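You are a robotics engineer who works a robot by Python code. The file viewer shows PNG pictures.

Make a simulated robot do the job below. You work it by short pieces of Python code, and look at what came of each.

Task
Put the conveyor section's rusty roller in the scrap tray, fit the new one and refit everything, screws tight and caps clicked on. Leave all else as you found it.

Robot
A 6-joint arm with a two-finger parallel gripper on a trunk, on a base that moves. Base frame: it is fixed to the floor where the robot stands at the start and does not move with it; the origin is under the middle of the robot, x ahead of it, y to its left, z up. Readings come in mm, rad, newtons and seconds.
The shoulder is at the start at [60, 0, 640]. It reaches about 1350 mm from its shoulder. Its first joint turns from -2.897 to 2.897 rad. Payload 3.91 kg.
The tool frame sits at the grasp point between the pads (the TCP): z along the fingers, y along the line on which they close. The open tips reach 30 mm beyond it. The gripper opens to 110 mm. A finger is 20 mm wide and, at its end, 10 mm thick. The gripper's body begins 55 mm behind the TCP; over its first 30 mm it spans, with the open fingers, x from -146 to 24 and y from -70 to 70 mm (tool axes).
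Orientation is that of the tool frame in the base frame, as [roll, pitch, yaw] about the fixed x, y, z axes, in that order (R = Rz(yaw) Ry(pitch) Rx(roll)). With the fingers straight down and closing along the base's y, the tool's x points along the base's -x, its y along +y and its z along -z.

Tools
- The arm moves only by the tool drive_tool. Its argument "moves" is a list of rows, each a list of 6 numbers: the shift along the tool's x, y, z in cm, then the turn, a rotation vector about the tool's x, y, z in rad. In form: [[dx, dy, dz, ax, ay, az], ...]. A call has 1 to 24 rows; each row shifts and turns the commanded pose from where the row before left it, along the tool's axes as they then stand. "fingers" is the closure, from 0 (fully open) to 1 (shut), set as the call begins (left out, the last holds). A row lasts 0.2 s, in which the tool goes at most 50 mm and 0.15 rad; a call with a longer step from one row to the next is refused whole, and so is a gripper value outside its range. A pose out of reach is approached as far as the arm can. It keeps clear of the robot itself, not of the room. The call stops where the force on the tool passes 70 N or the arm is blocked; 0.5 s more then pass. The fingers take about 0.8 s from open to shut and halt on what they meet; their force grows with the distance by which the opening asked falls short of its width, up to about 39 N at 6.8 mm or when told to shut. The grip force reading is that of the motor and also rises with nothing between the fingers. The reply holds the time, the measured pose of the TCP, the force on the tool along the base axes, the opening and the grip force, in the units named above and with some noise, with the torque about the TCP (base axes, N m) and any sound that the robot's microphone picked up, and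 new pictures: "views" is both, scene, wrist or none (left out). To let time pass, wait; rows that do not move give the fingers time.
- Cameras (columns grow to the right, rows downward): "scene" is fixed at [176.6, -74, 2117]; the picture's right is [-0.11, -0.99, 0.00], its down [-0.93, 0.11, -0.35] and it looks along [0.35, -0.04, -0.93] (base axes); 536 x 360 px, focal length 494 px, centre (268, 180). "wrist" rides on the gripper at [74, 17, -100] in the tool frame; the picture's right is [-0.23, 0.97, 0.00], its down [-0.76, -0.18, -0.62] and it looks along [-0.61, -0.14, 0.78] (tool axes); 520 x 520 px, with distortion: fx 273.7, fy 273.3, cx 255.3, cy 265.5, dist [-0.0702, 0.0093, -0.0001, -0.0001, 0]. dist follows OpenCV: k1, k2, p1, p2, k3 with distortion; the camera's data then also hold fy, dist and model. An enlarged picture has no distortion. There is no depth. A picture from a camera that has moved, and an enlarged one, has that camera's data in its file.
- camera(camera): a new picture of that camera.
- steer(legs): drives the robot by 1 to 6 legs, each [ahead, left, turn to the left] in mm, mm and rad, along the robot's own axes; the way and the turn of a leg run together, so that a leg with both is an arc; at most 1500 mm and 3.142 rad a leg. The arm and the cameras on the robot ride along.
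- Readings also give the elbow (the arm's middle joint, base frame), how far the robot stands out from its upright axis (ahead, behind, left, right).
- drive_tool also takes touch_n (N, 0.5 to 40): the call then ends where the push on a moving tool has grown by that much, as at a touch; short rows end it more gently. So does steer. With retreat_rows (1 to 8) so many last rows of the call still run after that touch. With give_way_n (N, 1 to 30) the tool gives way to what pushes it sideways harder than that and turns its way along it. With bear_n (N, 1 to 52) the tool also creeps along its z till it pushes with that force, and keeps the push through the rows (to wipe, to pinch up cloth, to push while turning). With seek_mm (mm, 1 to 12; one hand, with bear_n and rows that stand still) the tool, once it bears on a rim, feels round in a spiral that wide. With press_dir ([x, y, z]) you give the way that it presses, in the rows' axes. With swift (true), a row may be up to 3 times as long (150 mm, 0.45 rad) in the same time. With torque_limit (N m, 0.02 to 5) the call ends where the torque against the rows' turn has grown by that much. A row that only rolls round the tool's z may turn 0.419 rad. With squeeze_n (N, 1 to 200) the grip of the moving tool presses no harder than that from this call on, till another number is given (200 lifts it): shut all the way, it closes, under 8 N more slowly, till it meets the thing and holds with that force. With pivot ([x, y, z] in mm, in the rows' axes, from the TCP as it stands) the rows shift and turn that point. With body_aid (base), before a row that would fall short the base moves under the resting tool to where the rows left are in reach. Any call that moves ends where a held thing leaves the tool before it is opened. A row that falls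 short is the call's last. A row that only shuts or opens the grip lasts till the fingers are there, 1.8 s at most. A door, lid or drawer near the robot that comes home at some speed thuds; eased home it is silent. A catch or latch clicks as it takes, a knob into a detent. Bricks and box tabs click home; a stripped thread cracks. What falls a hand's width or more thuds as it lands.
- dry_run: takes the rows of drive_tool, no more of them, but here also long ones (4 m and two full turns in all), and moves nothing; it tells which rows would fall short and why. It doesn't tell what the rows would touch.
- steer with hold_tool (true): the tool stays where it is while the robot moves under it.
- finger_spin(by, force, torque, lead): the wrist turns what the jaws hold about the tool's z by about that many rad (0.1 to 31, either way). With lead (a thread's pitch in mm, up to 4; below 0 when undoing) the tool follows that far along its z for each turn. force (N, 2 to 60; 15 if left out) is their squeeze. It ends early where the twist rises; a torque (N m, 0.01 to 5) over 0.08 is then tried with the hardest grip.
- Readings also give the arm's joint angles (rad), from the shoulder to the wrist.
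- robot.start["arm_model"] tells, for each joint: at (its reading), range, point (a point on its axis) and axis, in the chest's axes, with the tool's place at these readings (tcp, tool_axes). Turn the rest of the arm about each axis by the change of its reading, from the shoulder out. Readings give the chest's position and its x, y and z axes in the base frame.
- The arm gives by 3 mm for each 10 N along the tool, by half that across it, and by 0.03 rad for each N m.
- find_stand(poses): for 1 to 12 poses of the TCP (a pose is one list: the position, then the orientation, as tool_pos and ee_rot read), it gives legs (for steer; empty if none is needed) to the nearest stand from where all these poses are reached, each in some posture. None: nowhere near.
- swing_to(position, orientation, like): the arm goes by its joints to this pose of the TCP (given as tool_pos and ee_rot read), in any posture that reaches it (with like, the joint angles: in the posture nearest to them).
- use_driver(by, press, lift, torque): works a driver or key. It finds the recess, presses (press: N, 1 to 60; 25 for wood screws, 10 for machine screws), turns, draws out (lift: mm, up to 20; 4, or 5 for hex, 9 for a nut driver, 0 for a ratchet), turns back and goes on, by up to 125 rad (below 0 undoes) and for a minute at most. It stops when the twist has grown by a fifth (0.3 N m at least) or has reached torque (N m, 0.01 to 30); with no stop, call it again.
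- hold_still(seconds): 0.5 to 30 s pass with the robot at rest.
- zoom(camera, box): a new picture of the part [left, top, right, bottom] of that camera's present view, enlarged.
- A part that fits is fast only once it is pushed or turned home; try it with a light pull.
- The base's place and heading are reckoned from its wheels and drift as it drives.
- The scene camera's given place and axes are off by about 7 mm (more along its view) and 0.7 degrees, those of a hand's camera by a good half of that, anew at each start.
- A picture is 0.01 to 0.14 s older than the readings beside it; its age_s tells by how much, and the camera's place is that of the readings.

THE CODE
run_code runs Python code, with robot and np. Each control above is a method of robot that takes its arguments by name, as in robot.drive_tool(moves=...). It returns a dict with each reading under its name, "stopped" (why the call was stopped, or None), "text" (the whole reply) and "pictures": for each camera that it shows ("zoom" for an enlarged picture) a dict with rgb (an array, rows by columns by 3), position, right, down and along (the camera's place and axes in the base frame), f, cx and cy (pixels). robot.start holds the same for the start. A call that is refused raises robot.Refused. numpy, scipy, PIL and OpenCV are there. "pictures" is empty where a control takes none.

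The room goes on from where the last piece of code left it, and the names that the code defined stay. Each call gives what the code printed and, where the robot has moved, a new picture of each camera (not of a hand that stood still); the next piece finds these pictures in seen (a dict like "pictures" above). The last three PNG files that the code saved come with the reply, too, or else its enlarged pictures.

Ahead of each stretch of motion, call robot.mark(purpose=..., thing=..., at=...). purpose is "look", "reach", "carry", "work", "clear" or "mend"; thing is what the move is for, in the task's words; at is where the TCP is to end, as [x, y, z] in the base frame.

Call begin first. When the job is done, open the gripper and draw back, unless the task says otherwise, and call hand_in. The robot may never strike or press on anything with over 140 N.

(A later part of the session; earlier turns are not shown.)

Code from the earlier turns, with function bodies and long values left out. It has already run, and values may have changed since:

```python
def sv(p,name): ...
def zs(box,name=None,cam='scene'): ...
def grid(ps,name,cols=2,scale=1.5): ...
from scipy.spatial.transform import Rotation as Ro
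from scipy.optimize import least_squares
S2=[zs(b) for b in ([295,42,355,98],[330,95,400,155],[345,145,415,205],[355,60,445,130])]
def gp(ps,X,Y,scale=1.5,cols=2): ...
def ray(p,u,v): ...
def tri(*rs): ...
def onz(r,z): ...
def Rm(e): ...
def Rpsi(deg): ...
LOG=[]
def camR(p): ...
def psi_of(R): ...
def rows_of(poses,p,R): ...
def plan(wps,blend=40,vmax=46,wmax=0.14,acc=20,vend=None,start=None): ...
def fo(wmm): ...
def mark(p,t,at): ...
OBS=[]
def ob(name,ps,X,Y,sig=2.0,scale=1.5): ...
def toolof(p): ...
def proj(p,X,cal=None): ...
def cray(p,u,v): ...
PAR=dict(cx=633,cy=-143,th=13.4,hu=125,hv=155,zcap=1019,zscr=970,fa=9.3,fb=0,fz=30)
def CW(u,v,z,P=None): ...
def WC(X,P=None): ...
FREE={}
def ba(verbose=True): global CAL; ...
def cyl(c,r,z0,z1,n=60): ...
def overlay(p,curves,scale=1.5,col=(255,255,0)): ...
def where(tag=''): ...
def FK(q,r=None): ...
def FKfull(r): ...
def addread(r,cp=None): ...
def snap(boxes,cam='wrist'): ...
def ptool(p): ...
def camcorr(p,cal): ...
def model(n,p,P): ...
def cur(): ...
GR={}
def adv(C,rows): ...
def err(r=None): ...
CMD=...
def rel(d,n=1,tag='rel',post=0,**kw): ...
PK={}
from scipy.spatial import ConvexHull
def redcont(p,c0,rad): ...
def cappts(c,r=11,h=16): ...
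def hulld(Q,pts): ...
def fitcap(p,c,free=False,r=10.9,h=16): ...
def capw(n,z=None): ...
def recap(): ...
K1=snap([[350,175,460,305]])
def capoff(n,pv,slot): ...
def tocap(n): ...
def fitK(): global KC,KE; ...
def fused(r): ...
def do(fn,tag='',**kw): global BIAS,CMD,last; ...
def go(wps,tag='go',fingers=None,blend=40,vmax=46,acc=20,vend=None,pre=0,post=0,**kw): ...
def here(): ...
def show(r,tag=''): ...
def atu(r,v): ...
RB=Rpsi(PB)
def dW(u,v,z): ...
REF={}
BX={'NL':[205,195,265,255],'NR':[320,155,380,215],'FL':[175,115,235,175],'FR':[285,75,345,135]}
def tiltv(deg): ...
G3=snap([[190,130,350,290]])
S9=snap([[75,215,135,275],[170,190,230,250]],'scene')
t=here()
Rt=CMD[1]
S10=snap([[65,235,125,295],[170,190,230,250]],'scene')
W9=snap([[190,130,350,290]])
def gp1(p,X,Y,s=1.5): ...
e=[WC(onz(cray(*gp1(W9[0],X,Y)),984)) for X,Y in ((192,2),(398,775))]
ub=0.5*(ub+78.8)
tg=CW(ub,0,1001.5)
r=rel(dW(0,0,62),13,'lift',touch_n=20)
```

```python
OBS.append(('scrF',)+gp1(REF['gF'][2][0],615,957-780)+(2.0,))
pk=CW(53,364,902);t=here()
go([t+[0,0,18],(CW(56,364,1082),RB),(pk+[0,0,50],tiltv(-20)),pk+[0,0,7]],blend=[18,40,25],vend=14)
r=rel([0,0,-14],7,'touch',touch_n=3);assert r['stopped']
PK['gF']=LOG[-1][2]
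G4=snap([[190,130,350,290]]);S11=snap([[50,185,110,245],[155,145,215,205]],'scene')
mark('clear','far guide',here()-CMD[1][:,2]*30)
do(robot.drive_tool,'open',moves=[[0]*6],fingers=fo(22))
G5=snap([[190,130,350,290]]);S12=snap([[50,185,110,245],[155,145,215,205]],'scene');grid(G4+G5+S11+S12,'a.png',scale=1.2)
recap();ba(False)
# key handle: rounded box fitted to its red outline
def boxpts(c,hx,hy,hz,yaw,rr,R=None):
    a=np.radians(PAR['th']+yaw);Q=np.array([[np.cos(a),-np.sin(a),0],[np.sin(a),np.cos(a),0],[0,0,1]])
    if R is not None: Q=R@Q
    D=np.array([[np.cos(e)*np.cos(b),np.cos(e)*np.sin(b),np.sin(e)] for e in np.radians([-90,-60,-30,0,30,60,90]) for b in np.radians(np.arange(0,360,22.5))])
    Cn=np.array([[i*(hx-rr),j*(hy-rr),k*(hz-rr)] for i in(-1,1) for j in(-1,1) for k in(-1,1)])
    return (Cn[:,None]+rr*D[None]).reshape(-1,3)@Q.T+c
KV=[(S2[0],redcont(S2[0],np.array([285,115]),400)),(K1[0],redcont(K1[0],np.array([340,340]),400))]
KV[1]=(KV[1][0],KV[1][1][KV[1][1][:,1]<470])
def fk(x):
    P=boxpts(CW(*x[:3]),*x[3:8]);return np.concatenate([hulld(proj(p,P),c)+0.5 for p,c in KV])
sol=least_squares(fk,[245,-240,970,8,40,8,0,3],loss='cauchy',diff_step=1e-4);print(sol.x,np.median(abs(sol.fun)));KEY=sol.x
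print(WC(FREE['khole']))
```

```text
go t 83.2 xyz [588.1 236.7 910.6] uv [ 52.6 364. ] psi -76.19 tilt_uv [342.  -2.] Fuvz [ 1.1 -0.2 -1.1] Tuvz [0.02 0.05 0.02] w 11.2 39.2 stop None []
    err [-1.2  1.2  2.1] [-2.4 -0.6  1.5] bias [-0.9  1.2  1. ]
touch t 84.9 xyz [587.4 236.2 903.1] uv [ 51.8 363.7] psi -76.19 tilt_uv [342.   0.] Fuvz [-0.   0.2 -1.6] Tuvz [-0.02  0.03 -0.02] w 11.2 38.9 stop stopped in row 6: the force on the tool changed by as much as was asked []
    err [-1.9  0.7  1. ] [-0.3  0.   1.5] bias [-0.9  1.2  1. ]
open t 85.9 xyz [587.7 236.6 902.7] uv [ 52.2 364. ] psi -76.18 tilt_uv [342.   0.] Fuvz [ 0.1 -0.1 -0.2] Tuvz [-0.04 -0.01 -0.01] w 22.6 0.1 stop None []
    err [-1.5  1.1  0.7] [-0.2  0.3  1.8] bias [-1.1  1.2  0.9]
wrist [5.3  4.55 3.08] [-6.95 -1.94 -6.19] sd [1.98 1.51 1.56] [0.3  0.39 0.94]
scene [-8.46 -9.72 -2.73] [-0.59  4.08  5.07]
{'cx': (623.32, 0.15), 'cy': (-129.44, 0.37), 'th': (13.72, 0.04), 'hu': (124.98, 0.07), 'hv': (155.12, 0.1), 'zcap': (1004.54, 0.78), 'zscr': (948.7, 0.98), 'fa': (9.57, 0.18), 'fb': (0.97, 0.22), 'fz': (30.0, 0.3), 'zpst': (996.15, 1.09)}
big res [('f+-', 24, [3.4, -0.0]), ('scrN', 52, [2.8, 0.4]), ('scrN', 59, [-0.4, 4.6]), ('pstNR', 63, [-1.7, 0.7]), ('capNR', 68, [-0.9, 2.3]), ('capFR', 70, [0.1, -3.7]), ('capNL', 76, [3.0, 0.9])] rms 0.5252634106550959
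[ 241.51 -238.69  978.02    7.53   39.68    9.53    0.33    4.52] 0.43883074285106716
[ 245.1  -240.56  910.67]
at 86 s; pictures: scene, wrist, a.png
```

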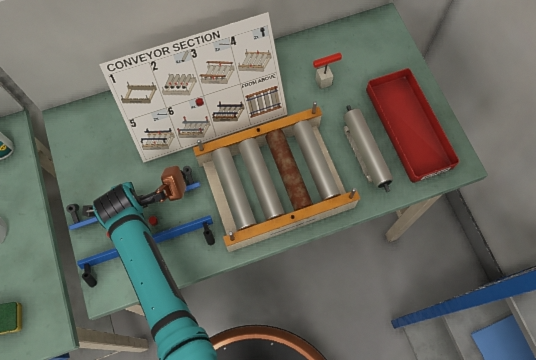

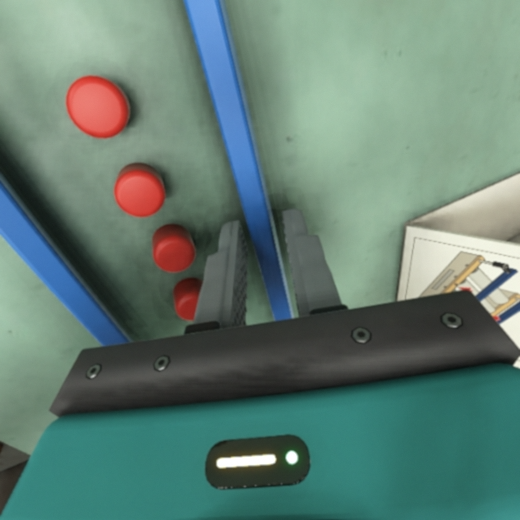

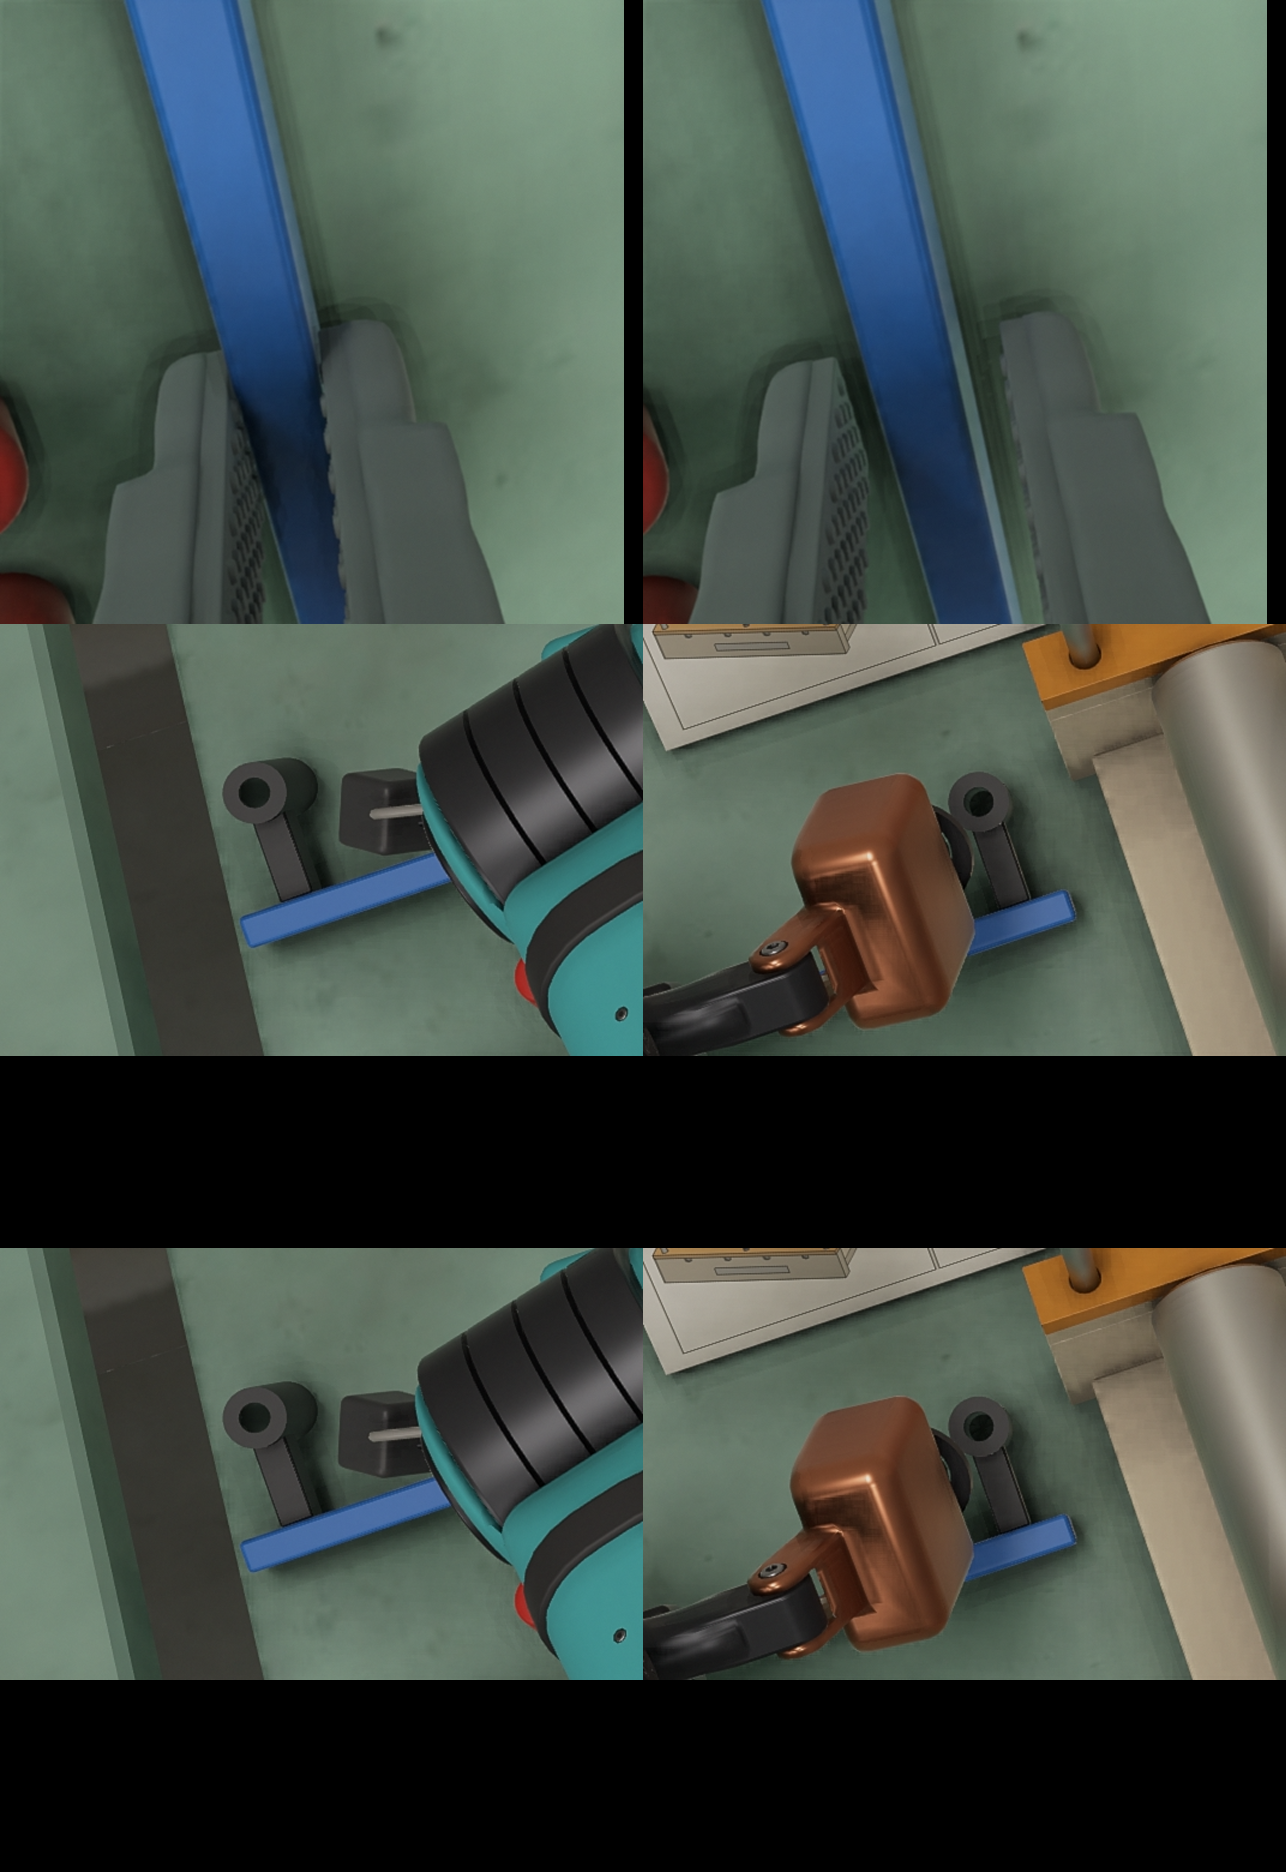

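```python
t=here();Rt=CMD[1]
tg=CW(242,-239,1034);mark('reach','hex key',CW(242,-239,992))
go([(t-Rt[:,2]*35,Rt),(CW(45,330,1062),tiltv(-10)),(CW(170,-150,1075),RB),tg+[0,0,30],tg],blend=[20,60,80,20],vend=14,fingers=fo(34))
K2=snap([[195,130,335,310],[225,140,295,210]]);KS=snap([[295,42,355,98]],'scene');grid(K2+KS,'a.png')
```

```text
go t 91.2 xyz [ 915.9 -304.8 1032.9] uv [ 242.7 -239.8] psi -76.13 tilt_uv [-2.  1.] Fuvz [-0.2 -0.1  0.2] Tuvz [-0.03  0.01  0.  ] w 34.3 0.1 stop None []
    err [-0.3  0.6 -0.2] [0.3 1.9 2.5] bias [-0.9  1.   0.5]
at 91 s; pictures: scene, wrist, a.png
```

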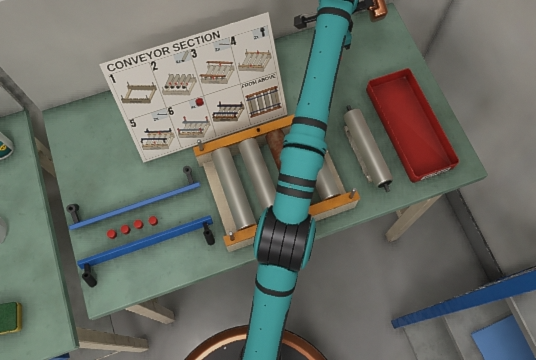

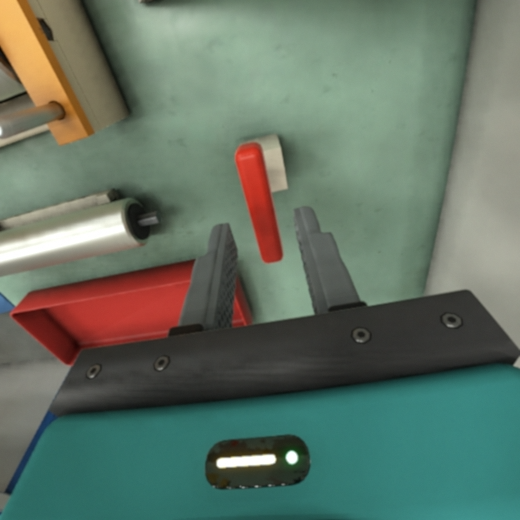

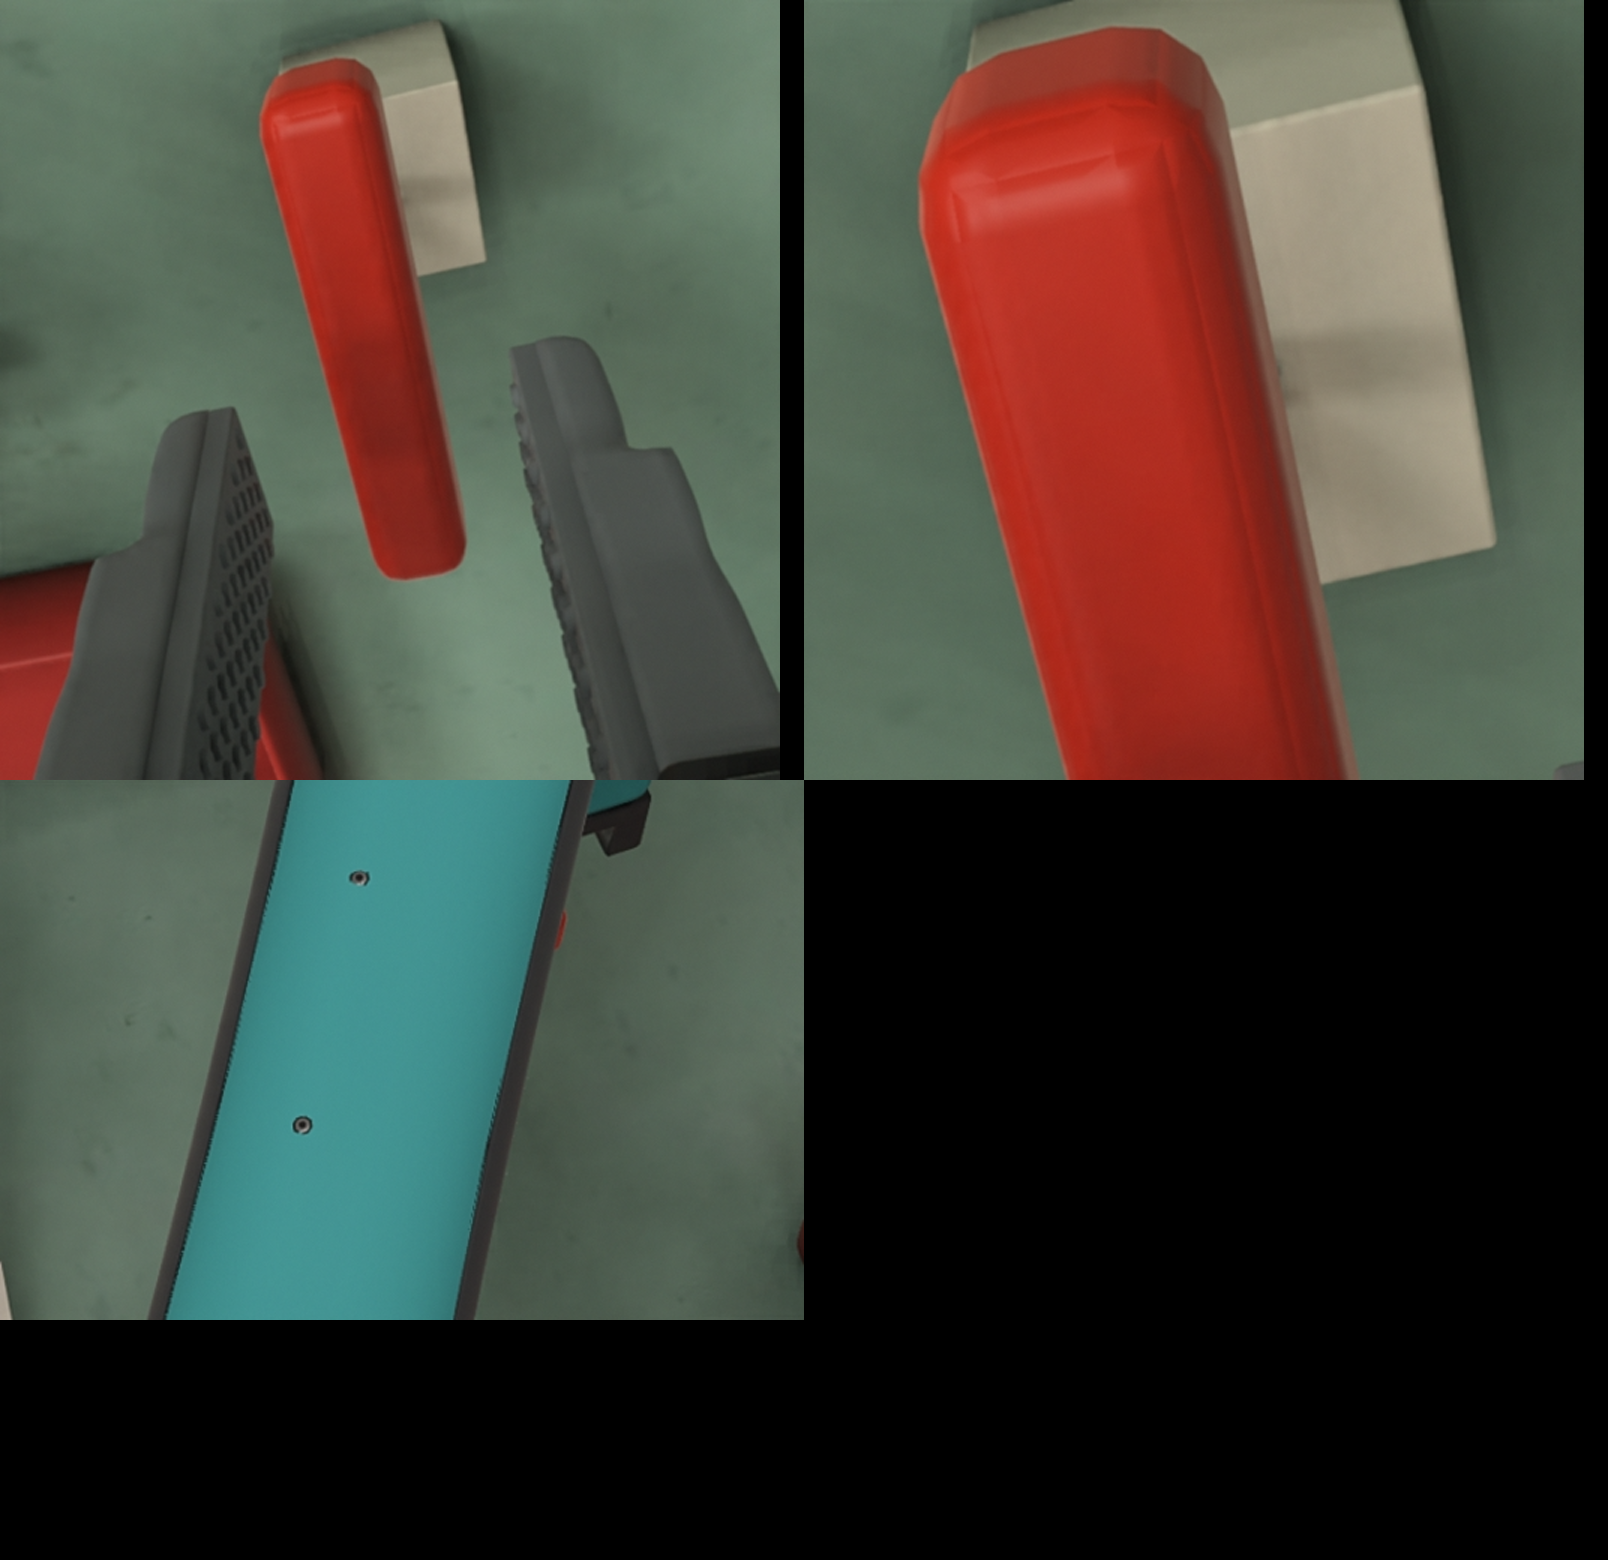

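```python
OBS.append(('kb1',)+gp1(K2[0],457,81)+(2.0,));OBS.append(('kb2',)+gp1(K2[0],486,261)+(2.0,))
for n,X,Y in (('kb1',437,200),('kb2',412,375),('kb3',218,241),('kb4',208,412),('khole',318,311),('kb3b',127,126)): OBS.append((n,)+gp1(K1[0],X,Y)+(2.0,))
ob('kb3',S2,369,366);ob('kb4',S2,483,327);ob('kb3b',S2,356,452)
ba(False)
for n in ('kb1','kb2','kb3','kb4','khole','kb3b'): print(n,WC(FREE[n]))
KV=KV[:2]+[(K2[0],redcont(K2[0],np.array([240,200]),300))]
# shaft centre-line samples
SH=[gp1(K1[0],318,314),gp1(K1[0],360,372),gp1(K1[0],410,440),gp(S2,404,296),gp(S2,410,260),gp(S2,417,222)]
def keyR(x): return Ro.from_rotvec(dW(x[8],x[9],0)/1000).as_matrix()
def fk(x):
    c=CW(*x[:3]);R=keyR(x);P=boxpts(c,*x[3:8],R=R)
    r=[(hulld(proj(p,P),cc)+0.5)/3 for p,cc in KV]
    for p,u,v in SH:
        a,b=proj(p,np.array([c,c-R[:,2]*70]));d=(b-a)/np.linalg.norm(b-a);r.append([(d[0]*(v-a[1])-d[1]*(u-a[0]))*1.0])
    return np.concatenate(r)
sol=least_squares(fk,np.r_[KEY[:8],0.1,0.1],loss='cauchy',f_scale=0.7,diff_step=1e-4,x_scale='jac');print(sol.x,np.median(abs(sol.fun))*3,sol.fun[-6:]);KEY=sol.x
c=CW(*KEY[:3]);Rk=keyR(KEY);print('at block top',WC(c-Rk[:,2]*(KEY[2]-911)),'at 870',WC(c-Rk[:,2]*(KEY[2]-870)))
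P=boxpts(c,*KEY[3:8],R=Rk)
def hullcurve(p,P):
    h=ConvexHull(proj(p,P)).vertices;return P[np.r_[h,h[0]]]
grid([overlay(p,[hullcurve(p,P),[c,c-Rk[:,2]*100]]) for p,_ in KV],'a.png',scale=1)
```

```text
wrist [5.11 4.75 2.64] [-6.98 -1.98 -6.11] sd [1.99 1.54 1.47] [0.3  0.39 0.92]
scene [-8.93 -9.91 -2.75] [-0.33  3.56  5.15]
{'cx': (623.31, 0.15), 'cy': (-129.46, 0.37), 'th': (13.73, 0.03), 'hu': (124.98, 0.07), 'hv': (155.12, 0.1), 'zcap': (1004.44, 0.77), 'zscr': (948.61, 0.97), 'fa': (9.57, 0.18), 'fb': (0.96, 0.21), 'fz': (30.0, 0.3), 'zpst': (996.03, 1.1)}
big res [('f+-', 24, [3.5, -0.2]), ('scrN', 59, [-0.4, 4.4]), ('pstNR', 63, [-1.7, 0.8]), ('capNR', 68, [-1.0, 2.2]), ('capFR', 70, [0.2, -3.6]), ('capNL', 76, [3.1, 0.7])] rms 0.501295625706948
kb1 [ 262.32 -222.5   911.45]
kb2 [ 262.42 -257.74  911.49]
kb3 [ 227.07 -222.51  911.  ]
kb4 [ 227.26 -258.25  910.95]
khole [ 244.85 -240.35  911.04]
kb3b [ 227.49 -223.39  861.41]
[ 241.77 -238.49  977.4     7.47   39.17    9.67    0.03    4.57   -6.67    6.11] 0.4109690463360067 [7.45 4.11 0.58 0.72 0.71 0.26]
at block top [ 241.36 -238.93  911.  ] at 870 [ 241.11 -239.21  870.  ]
at 91 s; pictures: a.png
```

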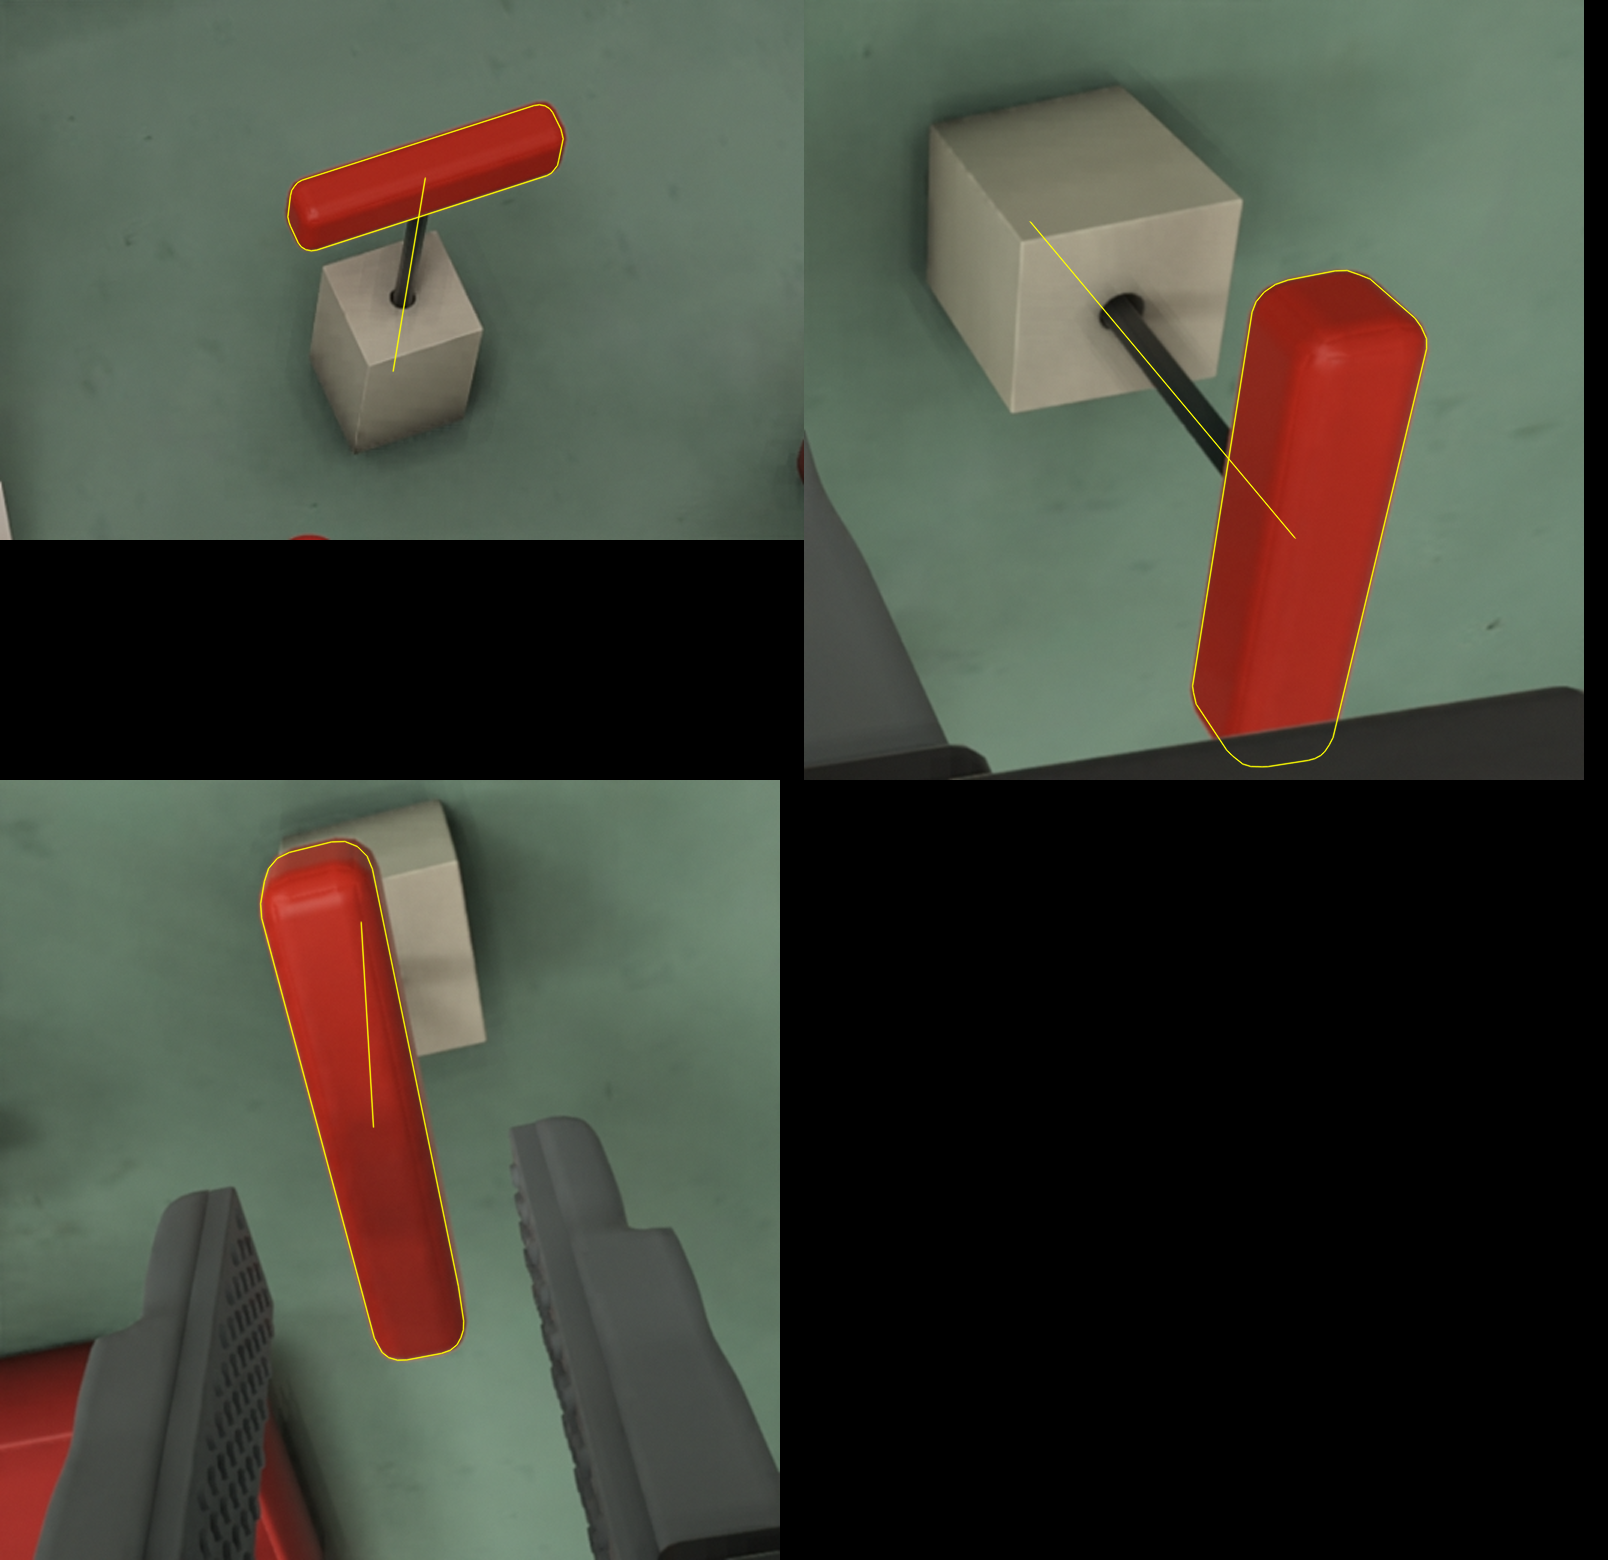

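```python
from scipy.ndimage import map_coordinates
def centreline(p,a,b,n=12,hw=14):
    a=np.array(a,float);b=np.array(b,float);d=(b-a)/np.linalg.norm(b-a);nn=np.array([-d[1],d[0]]);g=p['rgb'].astype(float).mean(2);out=[]
    for t in np.linspace(0,1,n):
        s=np.linspace(-hw,hw,8*hw+1);q=a+(b-a)*t+s[:,None]*nn
        v=np.mean([map_coordinates(g,[q[:,1]+k*d[1],q[:,0]+k*d[0]],order=1) for k in(-1,0,1)],0);gr=np.gradient(v)
        i=np.argmin(gr[:len(s)//2]);j=len(s)//2+np.argmax(gr[len(s)//2:])
        out.append(np.r_[a+(b-a)*t+nn*(s[i]+s[j])/2,s[j]-s[i]])
    return np.array(out)
L1=centreline(K1[0],gp1(K1[0],335,337)[1:],gp1(K1[0],405,432)[1:],hw=15);L2=centreline(S2[0],gp(S2,406,282)[1:],gp(S2,416,226)[1:],hw=11)
print(L1.T,L2.T)
def plane(p,L):
    D=np.array([cray(p,u,v)[1] for u,v,_ in L]);n=np.linalg.svd(D)[2][2];return n,cray(p,0,0)[0]
n1,o1=plane(K1[0],L1);n2,o2=plane(S2[0],L2)
for z in (911,940,977.4):
    X=np.linalg.solve(np.array([n1,n2,[0,0,1]]),[n1@o1,n2@o2,z]);print(WC(X))
```

```text
[[222.06 226.4  230.95 235.19 239.53 243.98 248.42 252.86 257.21 261.55 265.89 270.34]
 [225.32 231.   236.53 242.29 247.98 253.58 259.19 264.8  270.49 276.17 281.85 287.46]
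 [ 20.75  21.    21.25  21.25  21.5   22.    22.    22.    22.25  22.5   22.75  22.75]] [[268.65 269.51 270.24 270.6  271.45 273.28 274.01 274.62 275.23 275.83 276.44 277.04]
 [187.5  184.15 180.78 177.34 173.99 170.82 167.45 164.05 160.66 157.27 153.87 150.48]
 [  9.75  10.25  10.    10.    10.    12.5   13.25  12.75  12.75  12.75  12.75  13.25]]
[ 242.01 -237.28  911.  ]
[ 242.17 -238.43  940.  ]
[ 242.39 -239.92  977.4 ]
at 91 s; pictures: none, as the robot has not moved
```

```python
SH=[(K1[0],u,v) for u,v,_ in L1[::3]]+[(S2[0],u,v) for u,v,_ in L2[5:]]
def fk(x):
    c=CW(*x[:3]);R=keyR(x);P=boxpts(c,*x[3:8],R=R)
    r=[np.arcsinh(hulld(proj(p,P),cc)+0.5)/np.sqrt(len(cc)/12) for p,cc in KV]
    for p,u,v in SH:
        a,b=proj(p,np.array([c,c-R[:,2]*70]));d=(b-a)/np.linalg.norm(b-a);r.append([(d[0]*(v-a[1])-d[1]*(u-a[0]))*1.5])
    return np.concatenate(r)
sol=least_squares(fk,KEY,diff_step=1e-4,x_scale='jac');print(sol.x,sol.fun[-11:]);KEY=sol.x
c=CW(*KEY[:3]);Rk=keyR(KEY);print('at block top',WC(c-Rk[:,2]*(KEY[2]-911)),'at 870',WC(c-Rk[:,2]*(KEY[2]-870)))
P=boxpts(c,*KEY[3:8],R=Rk)
grid([overlay(p,[hullcurve(p,P),[c,c-Rk[:,2]*66]],scale=1.5) for p,_ in KV[:2]],'a.png',scale=1)
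```

```text
[ 241.78 -238.65  977.38    7.35   39.15    9.69    0.07    4.17   -4.66  -17.52] [ 0.34  0.06 -0.02 -0.3  -0.03 -0.16 -0.09 -0.03  0.03  0.1   0.16]
at block top [ 242.95 -238.96  911.01] at 870 [ 243.66 -239.15  870.02]
at 91 s; pictures: a.png
```

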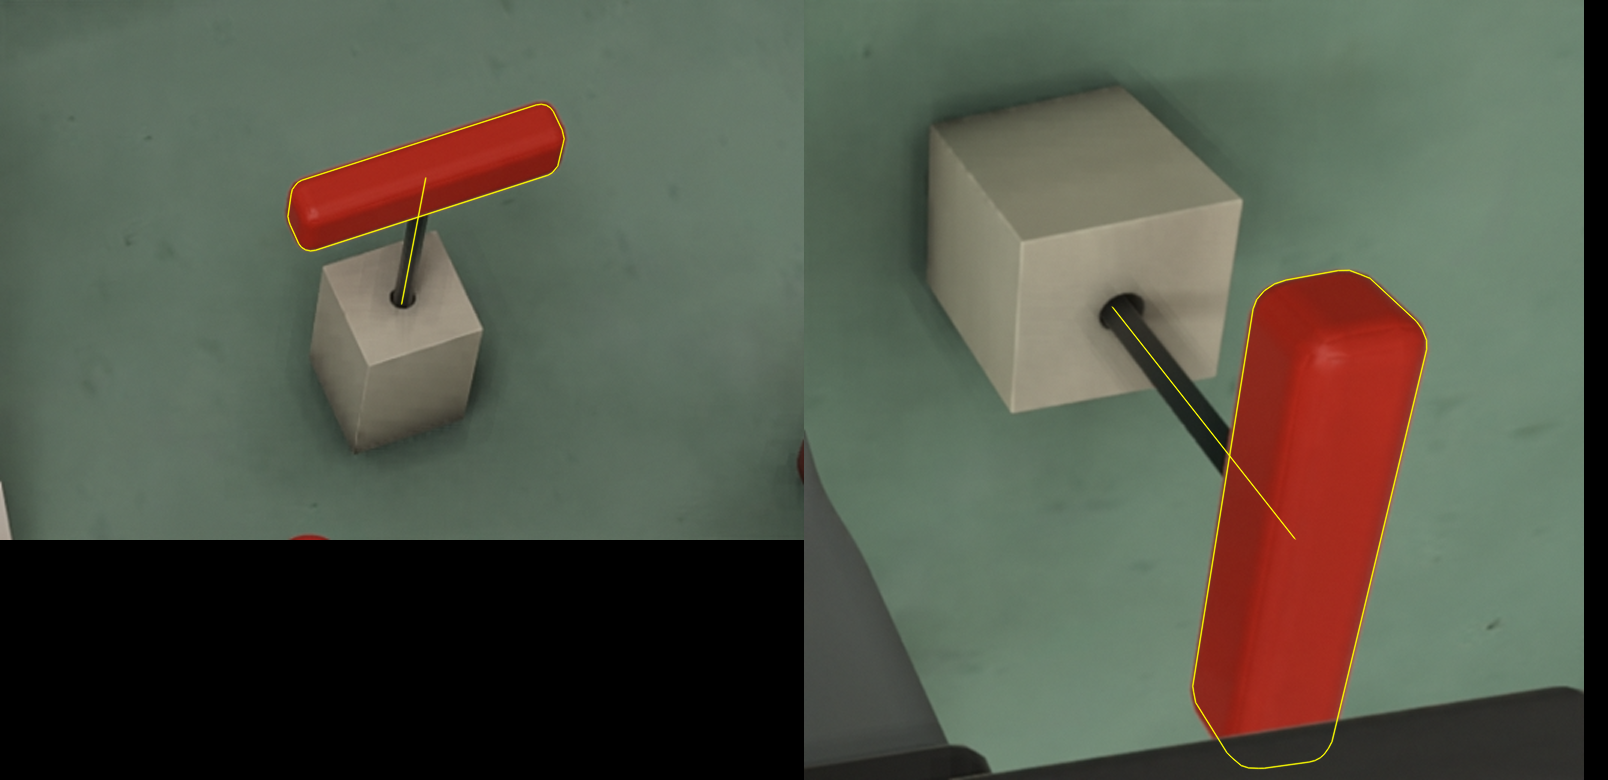

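```python
RK=Ro.from_rotvec(dW(-0.006,-0.004,0)).as_matrix()@RB
tg=CW(243.0,-238.9,979.5)
go([(tg,RK)],vend=8,acc=14)
K3=snap([[195,130,335,310]])
r=do(robot.drive_tool,'grip',moves=[[0]*6],fingers=1.0);GR['key']=LOG[-1][2]
K3+=snap([[195,130,335,310]]);assert 13<r['gripper_width']<17
mark('carry','hex key',CW(-125,0,1080))
r=rel(dW(0.5,-0.5,58),12,'lift',touch_n=12)
K3+=snap([[195,130,335,310],[225,110,285,170]]);grid(K3,'a.png')
```

```text
go t 92.5 xyz [ 915.4 -303.4  980.7] uv [ 242.5 -238.2] psi -76.12 tilt_uv [ 2. -7.] Fuvz [-0.6  0.2 -0.2] Tuvz [-0.01  0.    0.  ] w 34.3 0.0 stop None []
    err [-1.5  1.5  1.7] [-1.5  1.3  2.8] bias [-1.1  1.2  0.9]
grip t 93.0 xyz [ 915.5 -303.2  980.8] uv [ 242.6 -238.1] psi -76.10 tilt_uv [ 0. -6.] Fuvz [0.  0.3 0.4] Tuvz [-0.04 -0.03  0.  ] w 15.2 39.0 stop None []
    err [-1.4  1.6  1.8] [-0.5  3.8  3.1] bias [-1.2  1.3  1.2]
lift t 95.9 xyz [ 916.9 -304.1 1037. ] uv [ 243.8 -239.3] psi -76.14 tilt_uv [ 1. -6.] Fuvz [ 0.2  0.4 -0.2] Tuvz [-0.01  0.01 -0.01] w 15.2 39.2 stop None []
    err [-0.6  1.2 -0. ] [-0.9  3.3  2.4] bias [-1.   1.3  0.8]
at 96 s; pictures: scene, wrist, a.png
```

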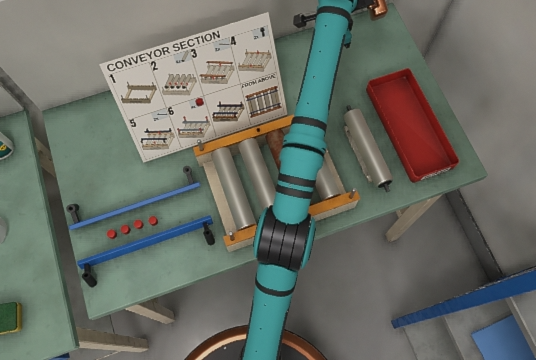

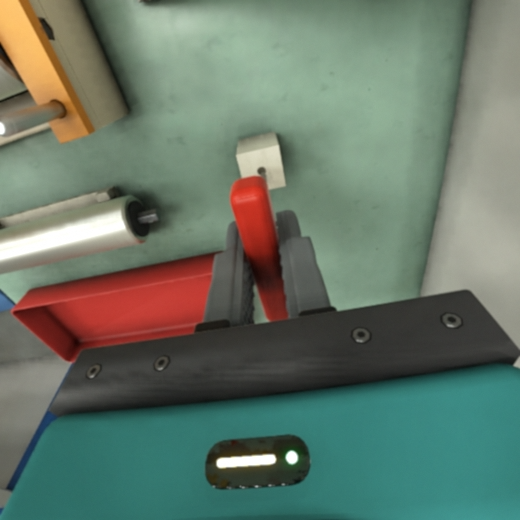

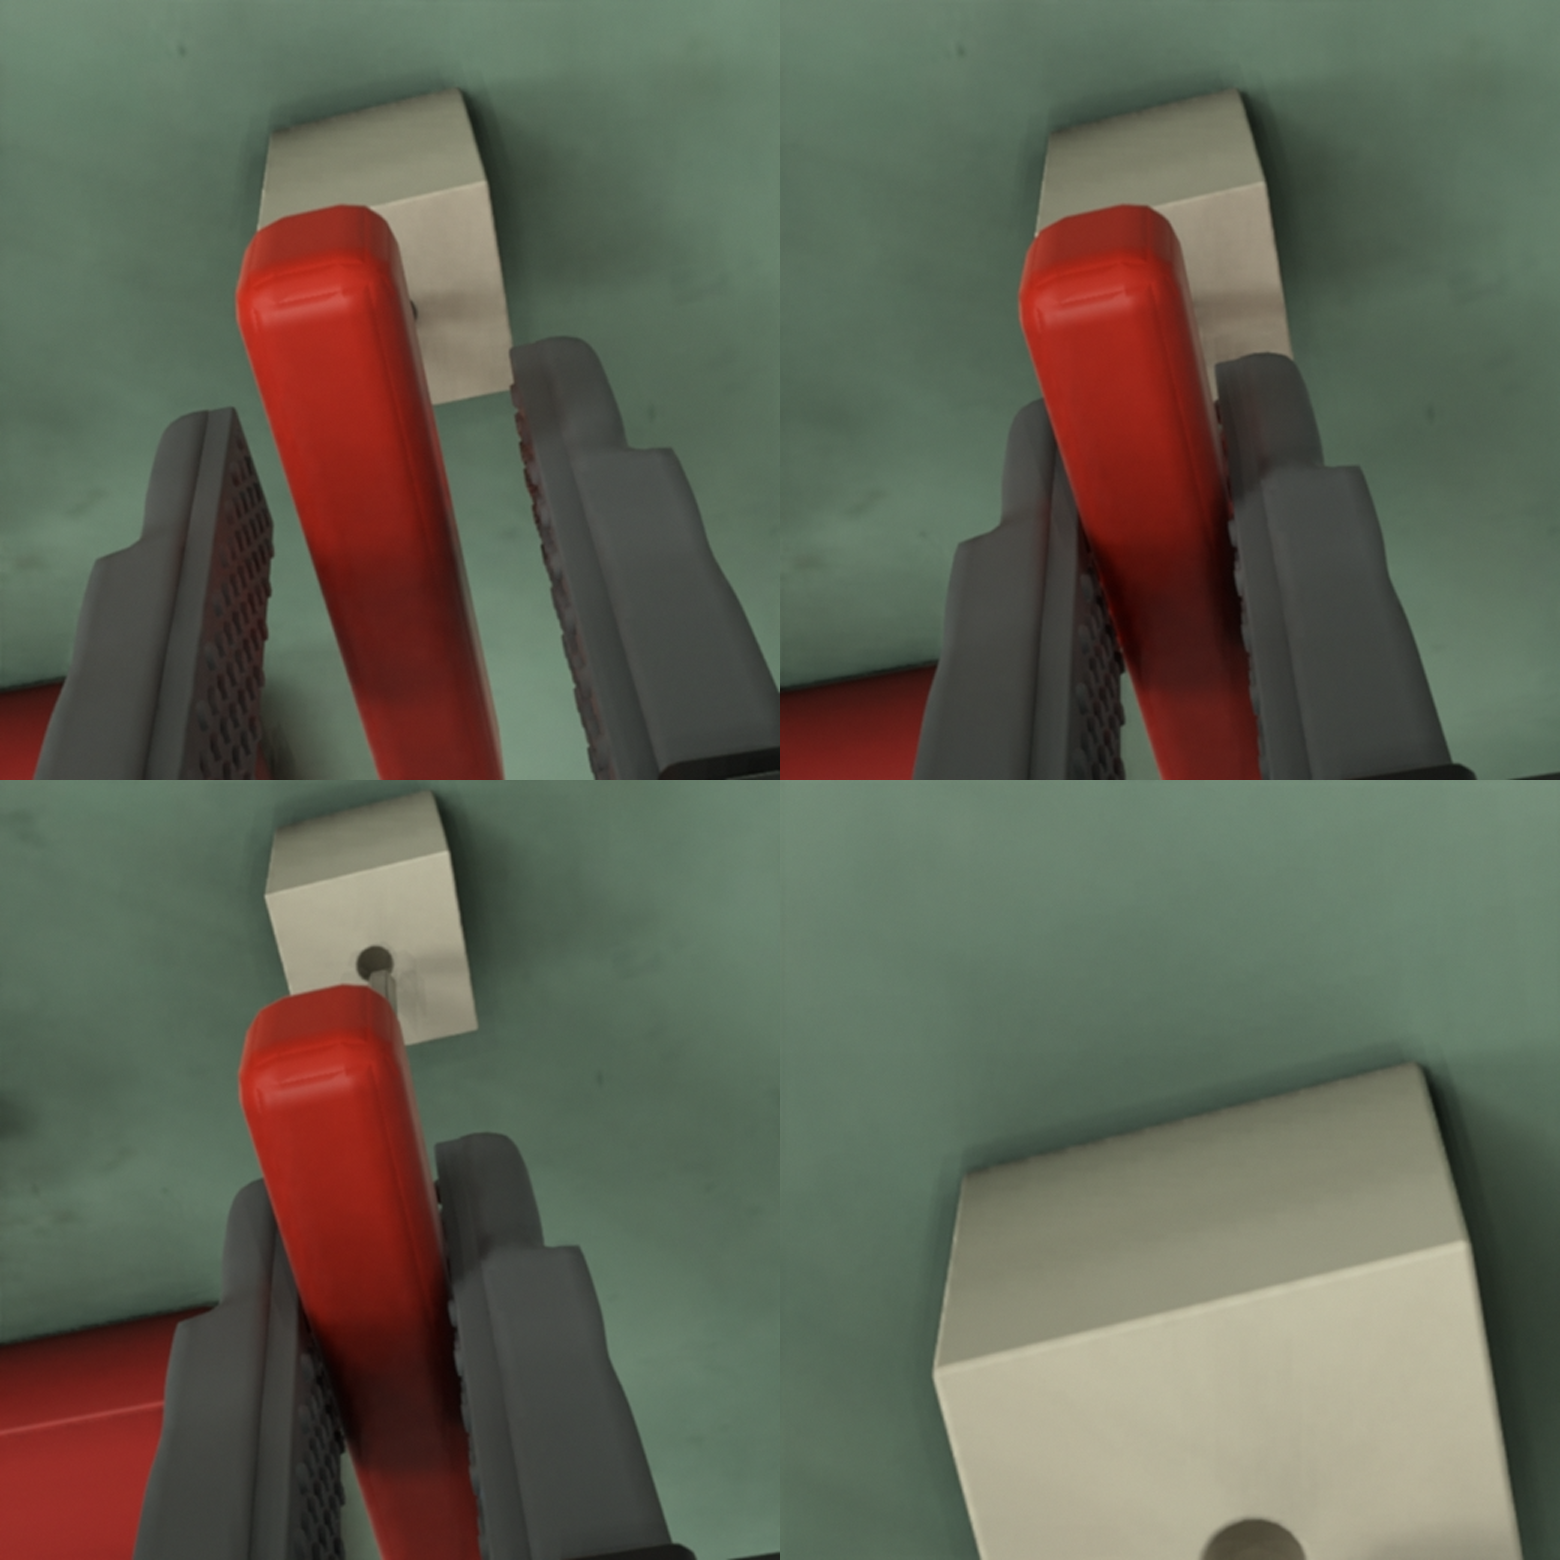

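```python
REF['key']=(LOG[-1][2],)
K4=snap([[243,155,288,200]]);grid(K4,'a.png')
def tray(p,u,v):
    o,d=cray(p,u,v);t,R=ptool(p);return R.T@(o-t),R.T@d
def keyhand(p):
    cc=redcont(p,np.array([240,300]),330);cc=cc[cc[:,1]<330];t,R=ptool(p)
    def f(x):
        P=boxpts(np.zeros(3),*KEY[3:6],-PAR['th']+90,KEY[7],R=Ro.from_rotvec([0,x[3]/1000,x[4]/1000]).as_matrix())+x[:3]
        return np.r_[np.arcsinh(hulld(proj(p,t+P@R.T),cc)+0.5),x[3]/5]
    return least_squares(f,[0.1,0.1,3,0.1,0.1],diff_step=1e-3).x
print(keyhand(K3[1]),keyhand(K3[2]))
o,d=tray(*gp1(K3[2],379,972-780));print([o+d*(z-o[2])/d[2] for z in(100,105,110,115,120)])
print(WC(onz(cray(*gp1(K3[2],374,963-780)),911)))
```

```text
[ 0.38 -0.44  3.15 -1.17  7.63] [ 0.53 -0.44  2.75 -2.47 10.31]
[array([  8.22,   2.91, 100.  ]), array([  6.47,   2.68, 105.  ]), array([  4.72,   2.45, 110.  ]), array([  2.96,   2.22, 115.  ]), array([  1.21,   1.99, 120.  ])]
[ 244.99 -238.99  911.  ]
at 96 s; pictures: a.png
```

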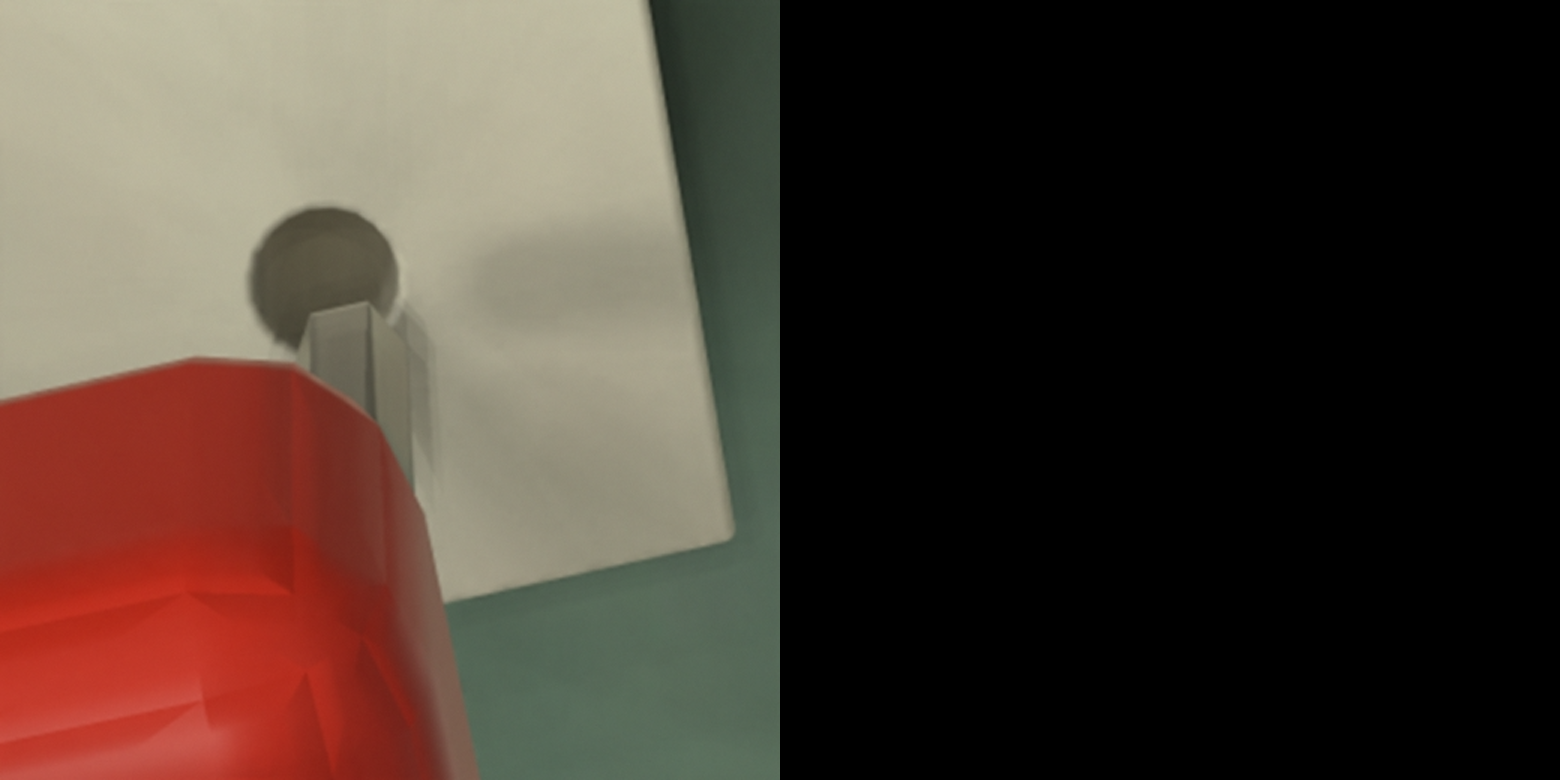

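```python
o,d=tray(*gp1(K4[0],340,308));print([o+d*(z-o[2])/d[2]-[2.5,0,0] for z in(110,113,116,119)])
TIP=np.array([0.8,2.1,115.])
scr={'N':CW(-125,0,948.6),'F':CW(125,0,948.6)}
tg=scr['N']+[0,0,10]-RB@TIP;t=here()
go([t+[0,0,85],(CW(120,-70,1125),RB),tg+[0,0,40],tg],blend=[40,80,25],vend=12)
K5=snap([[243,150,293,200],[200,110,340,250]]);K5s=snap([[270,195,330,245]],'scene');grid(K5+K5s,'a.png')
```

```text
[array([  2.28,   2.49, 110.  ]), array([  1.23,   2.35, 113.  ]), array([  0.18,   2.22, 116.  ]), array([ -0.87,   2.08, 119.  ])]
go t 99.7 xyz [ 499.8 -159.9 1074.8] uv [-127.2   -0.3] psi -76.08 tilt_uv [3. 2.] Fuvz [-0.4 -0.  -1.3] Tuvz [-0.01  0.06  0.  ] w 15.1 38.7 stop None []
    err [-1.2  1.7  2. ] [ 2.6 -2.7  3.5] bias [-1.1  1.4  1.2]
at 100 s; pictures: scene, wrist, a.png
```

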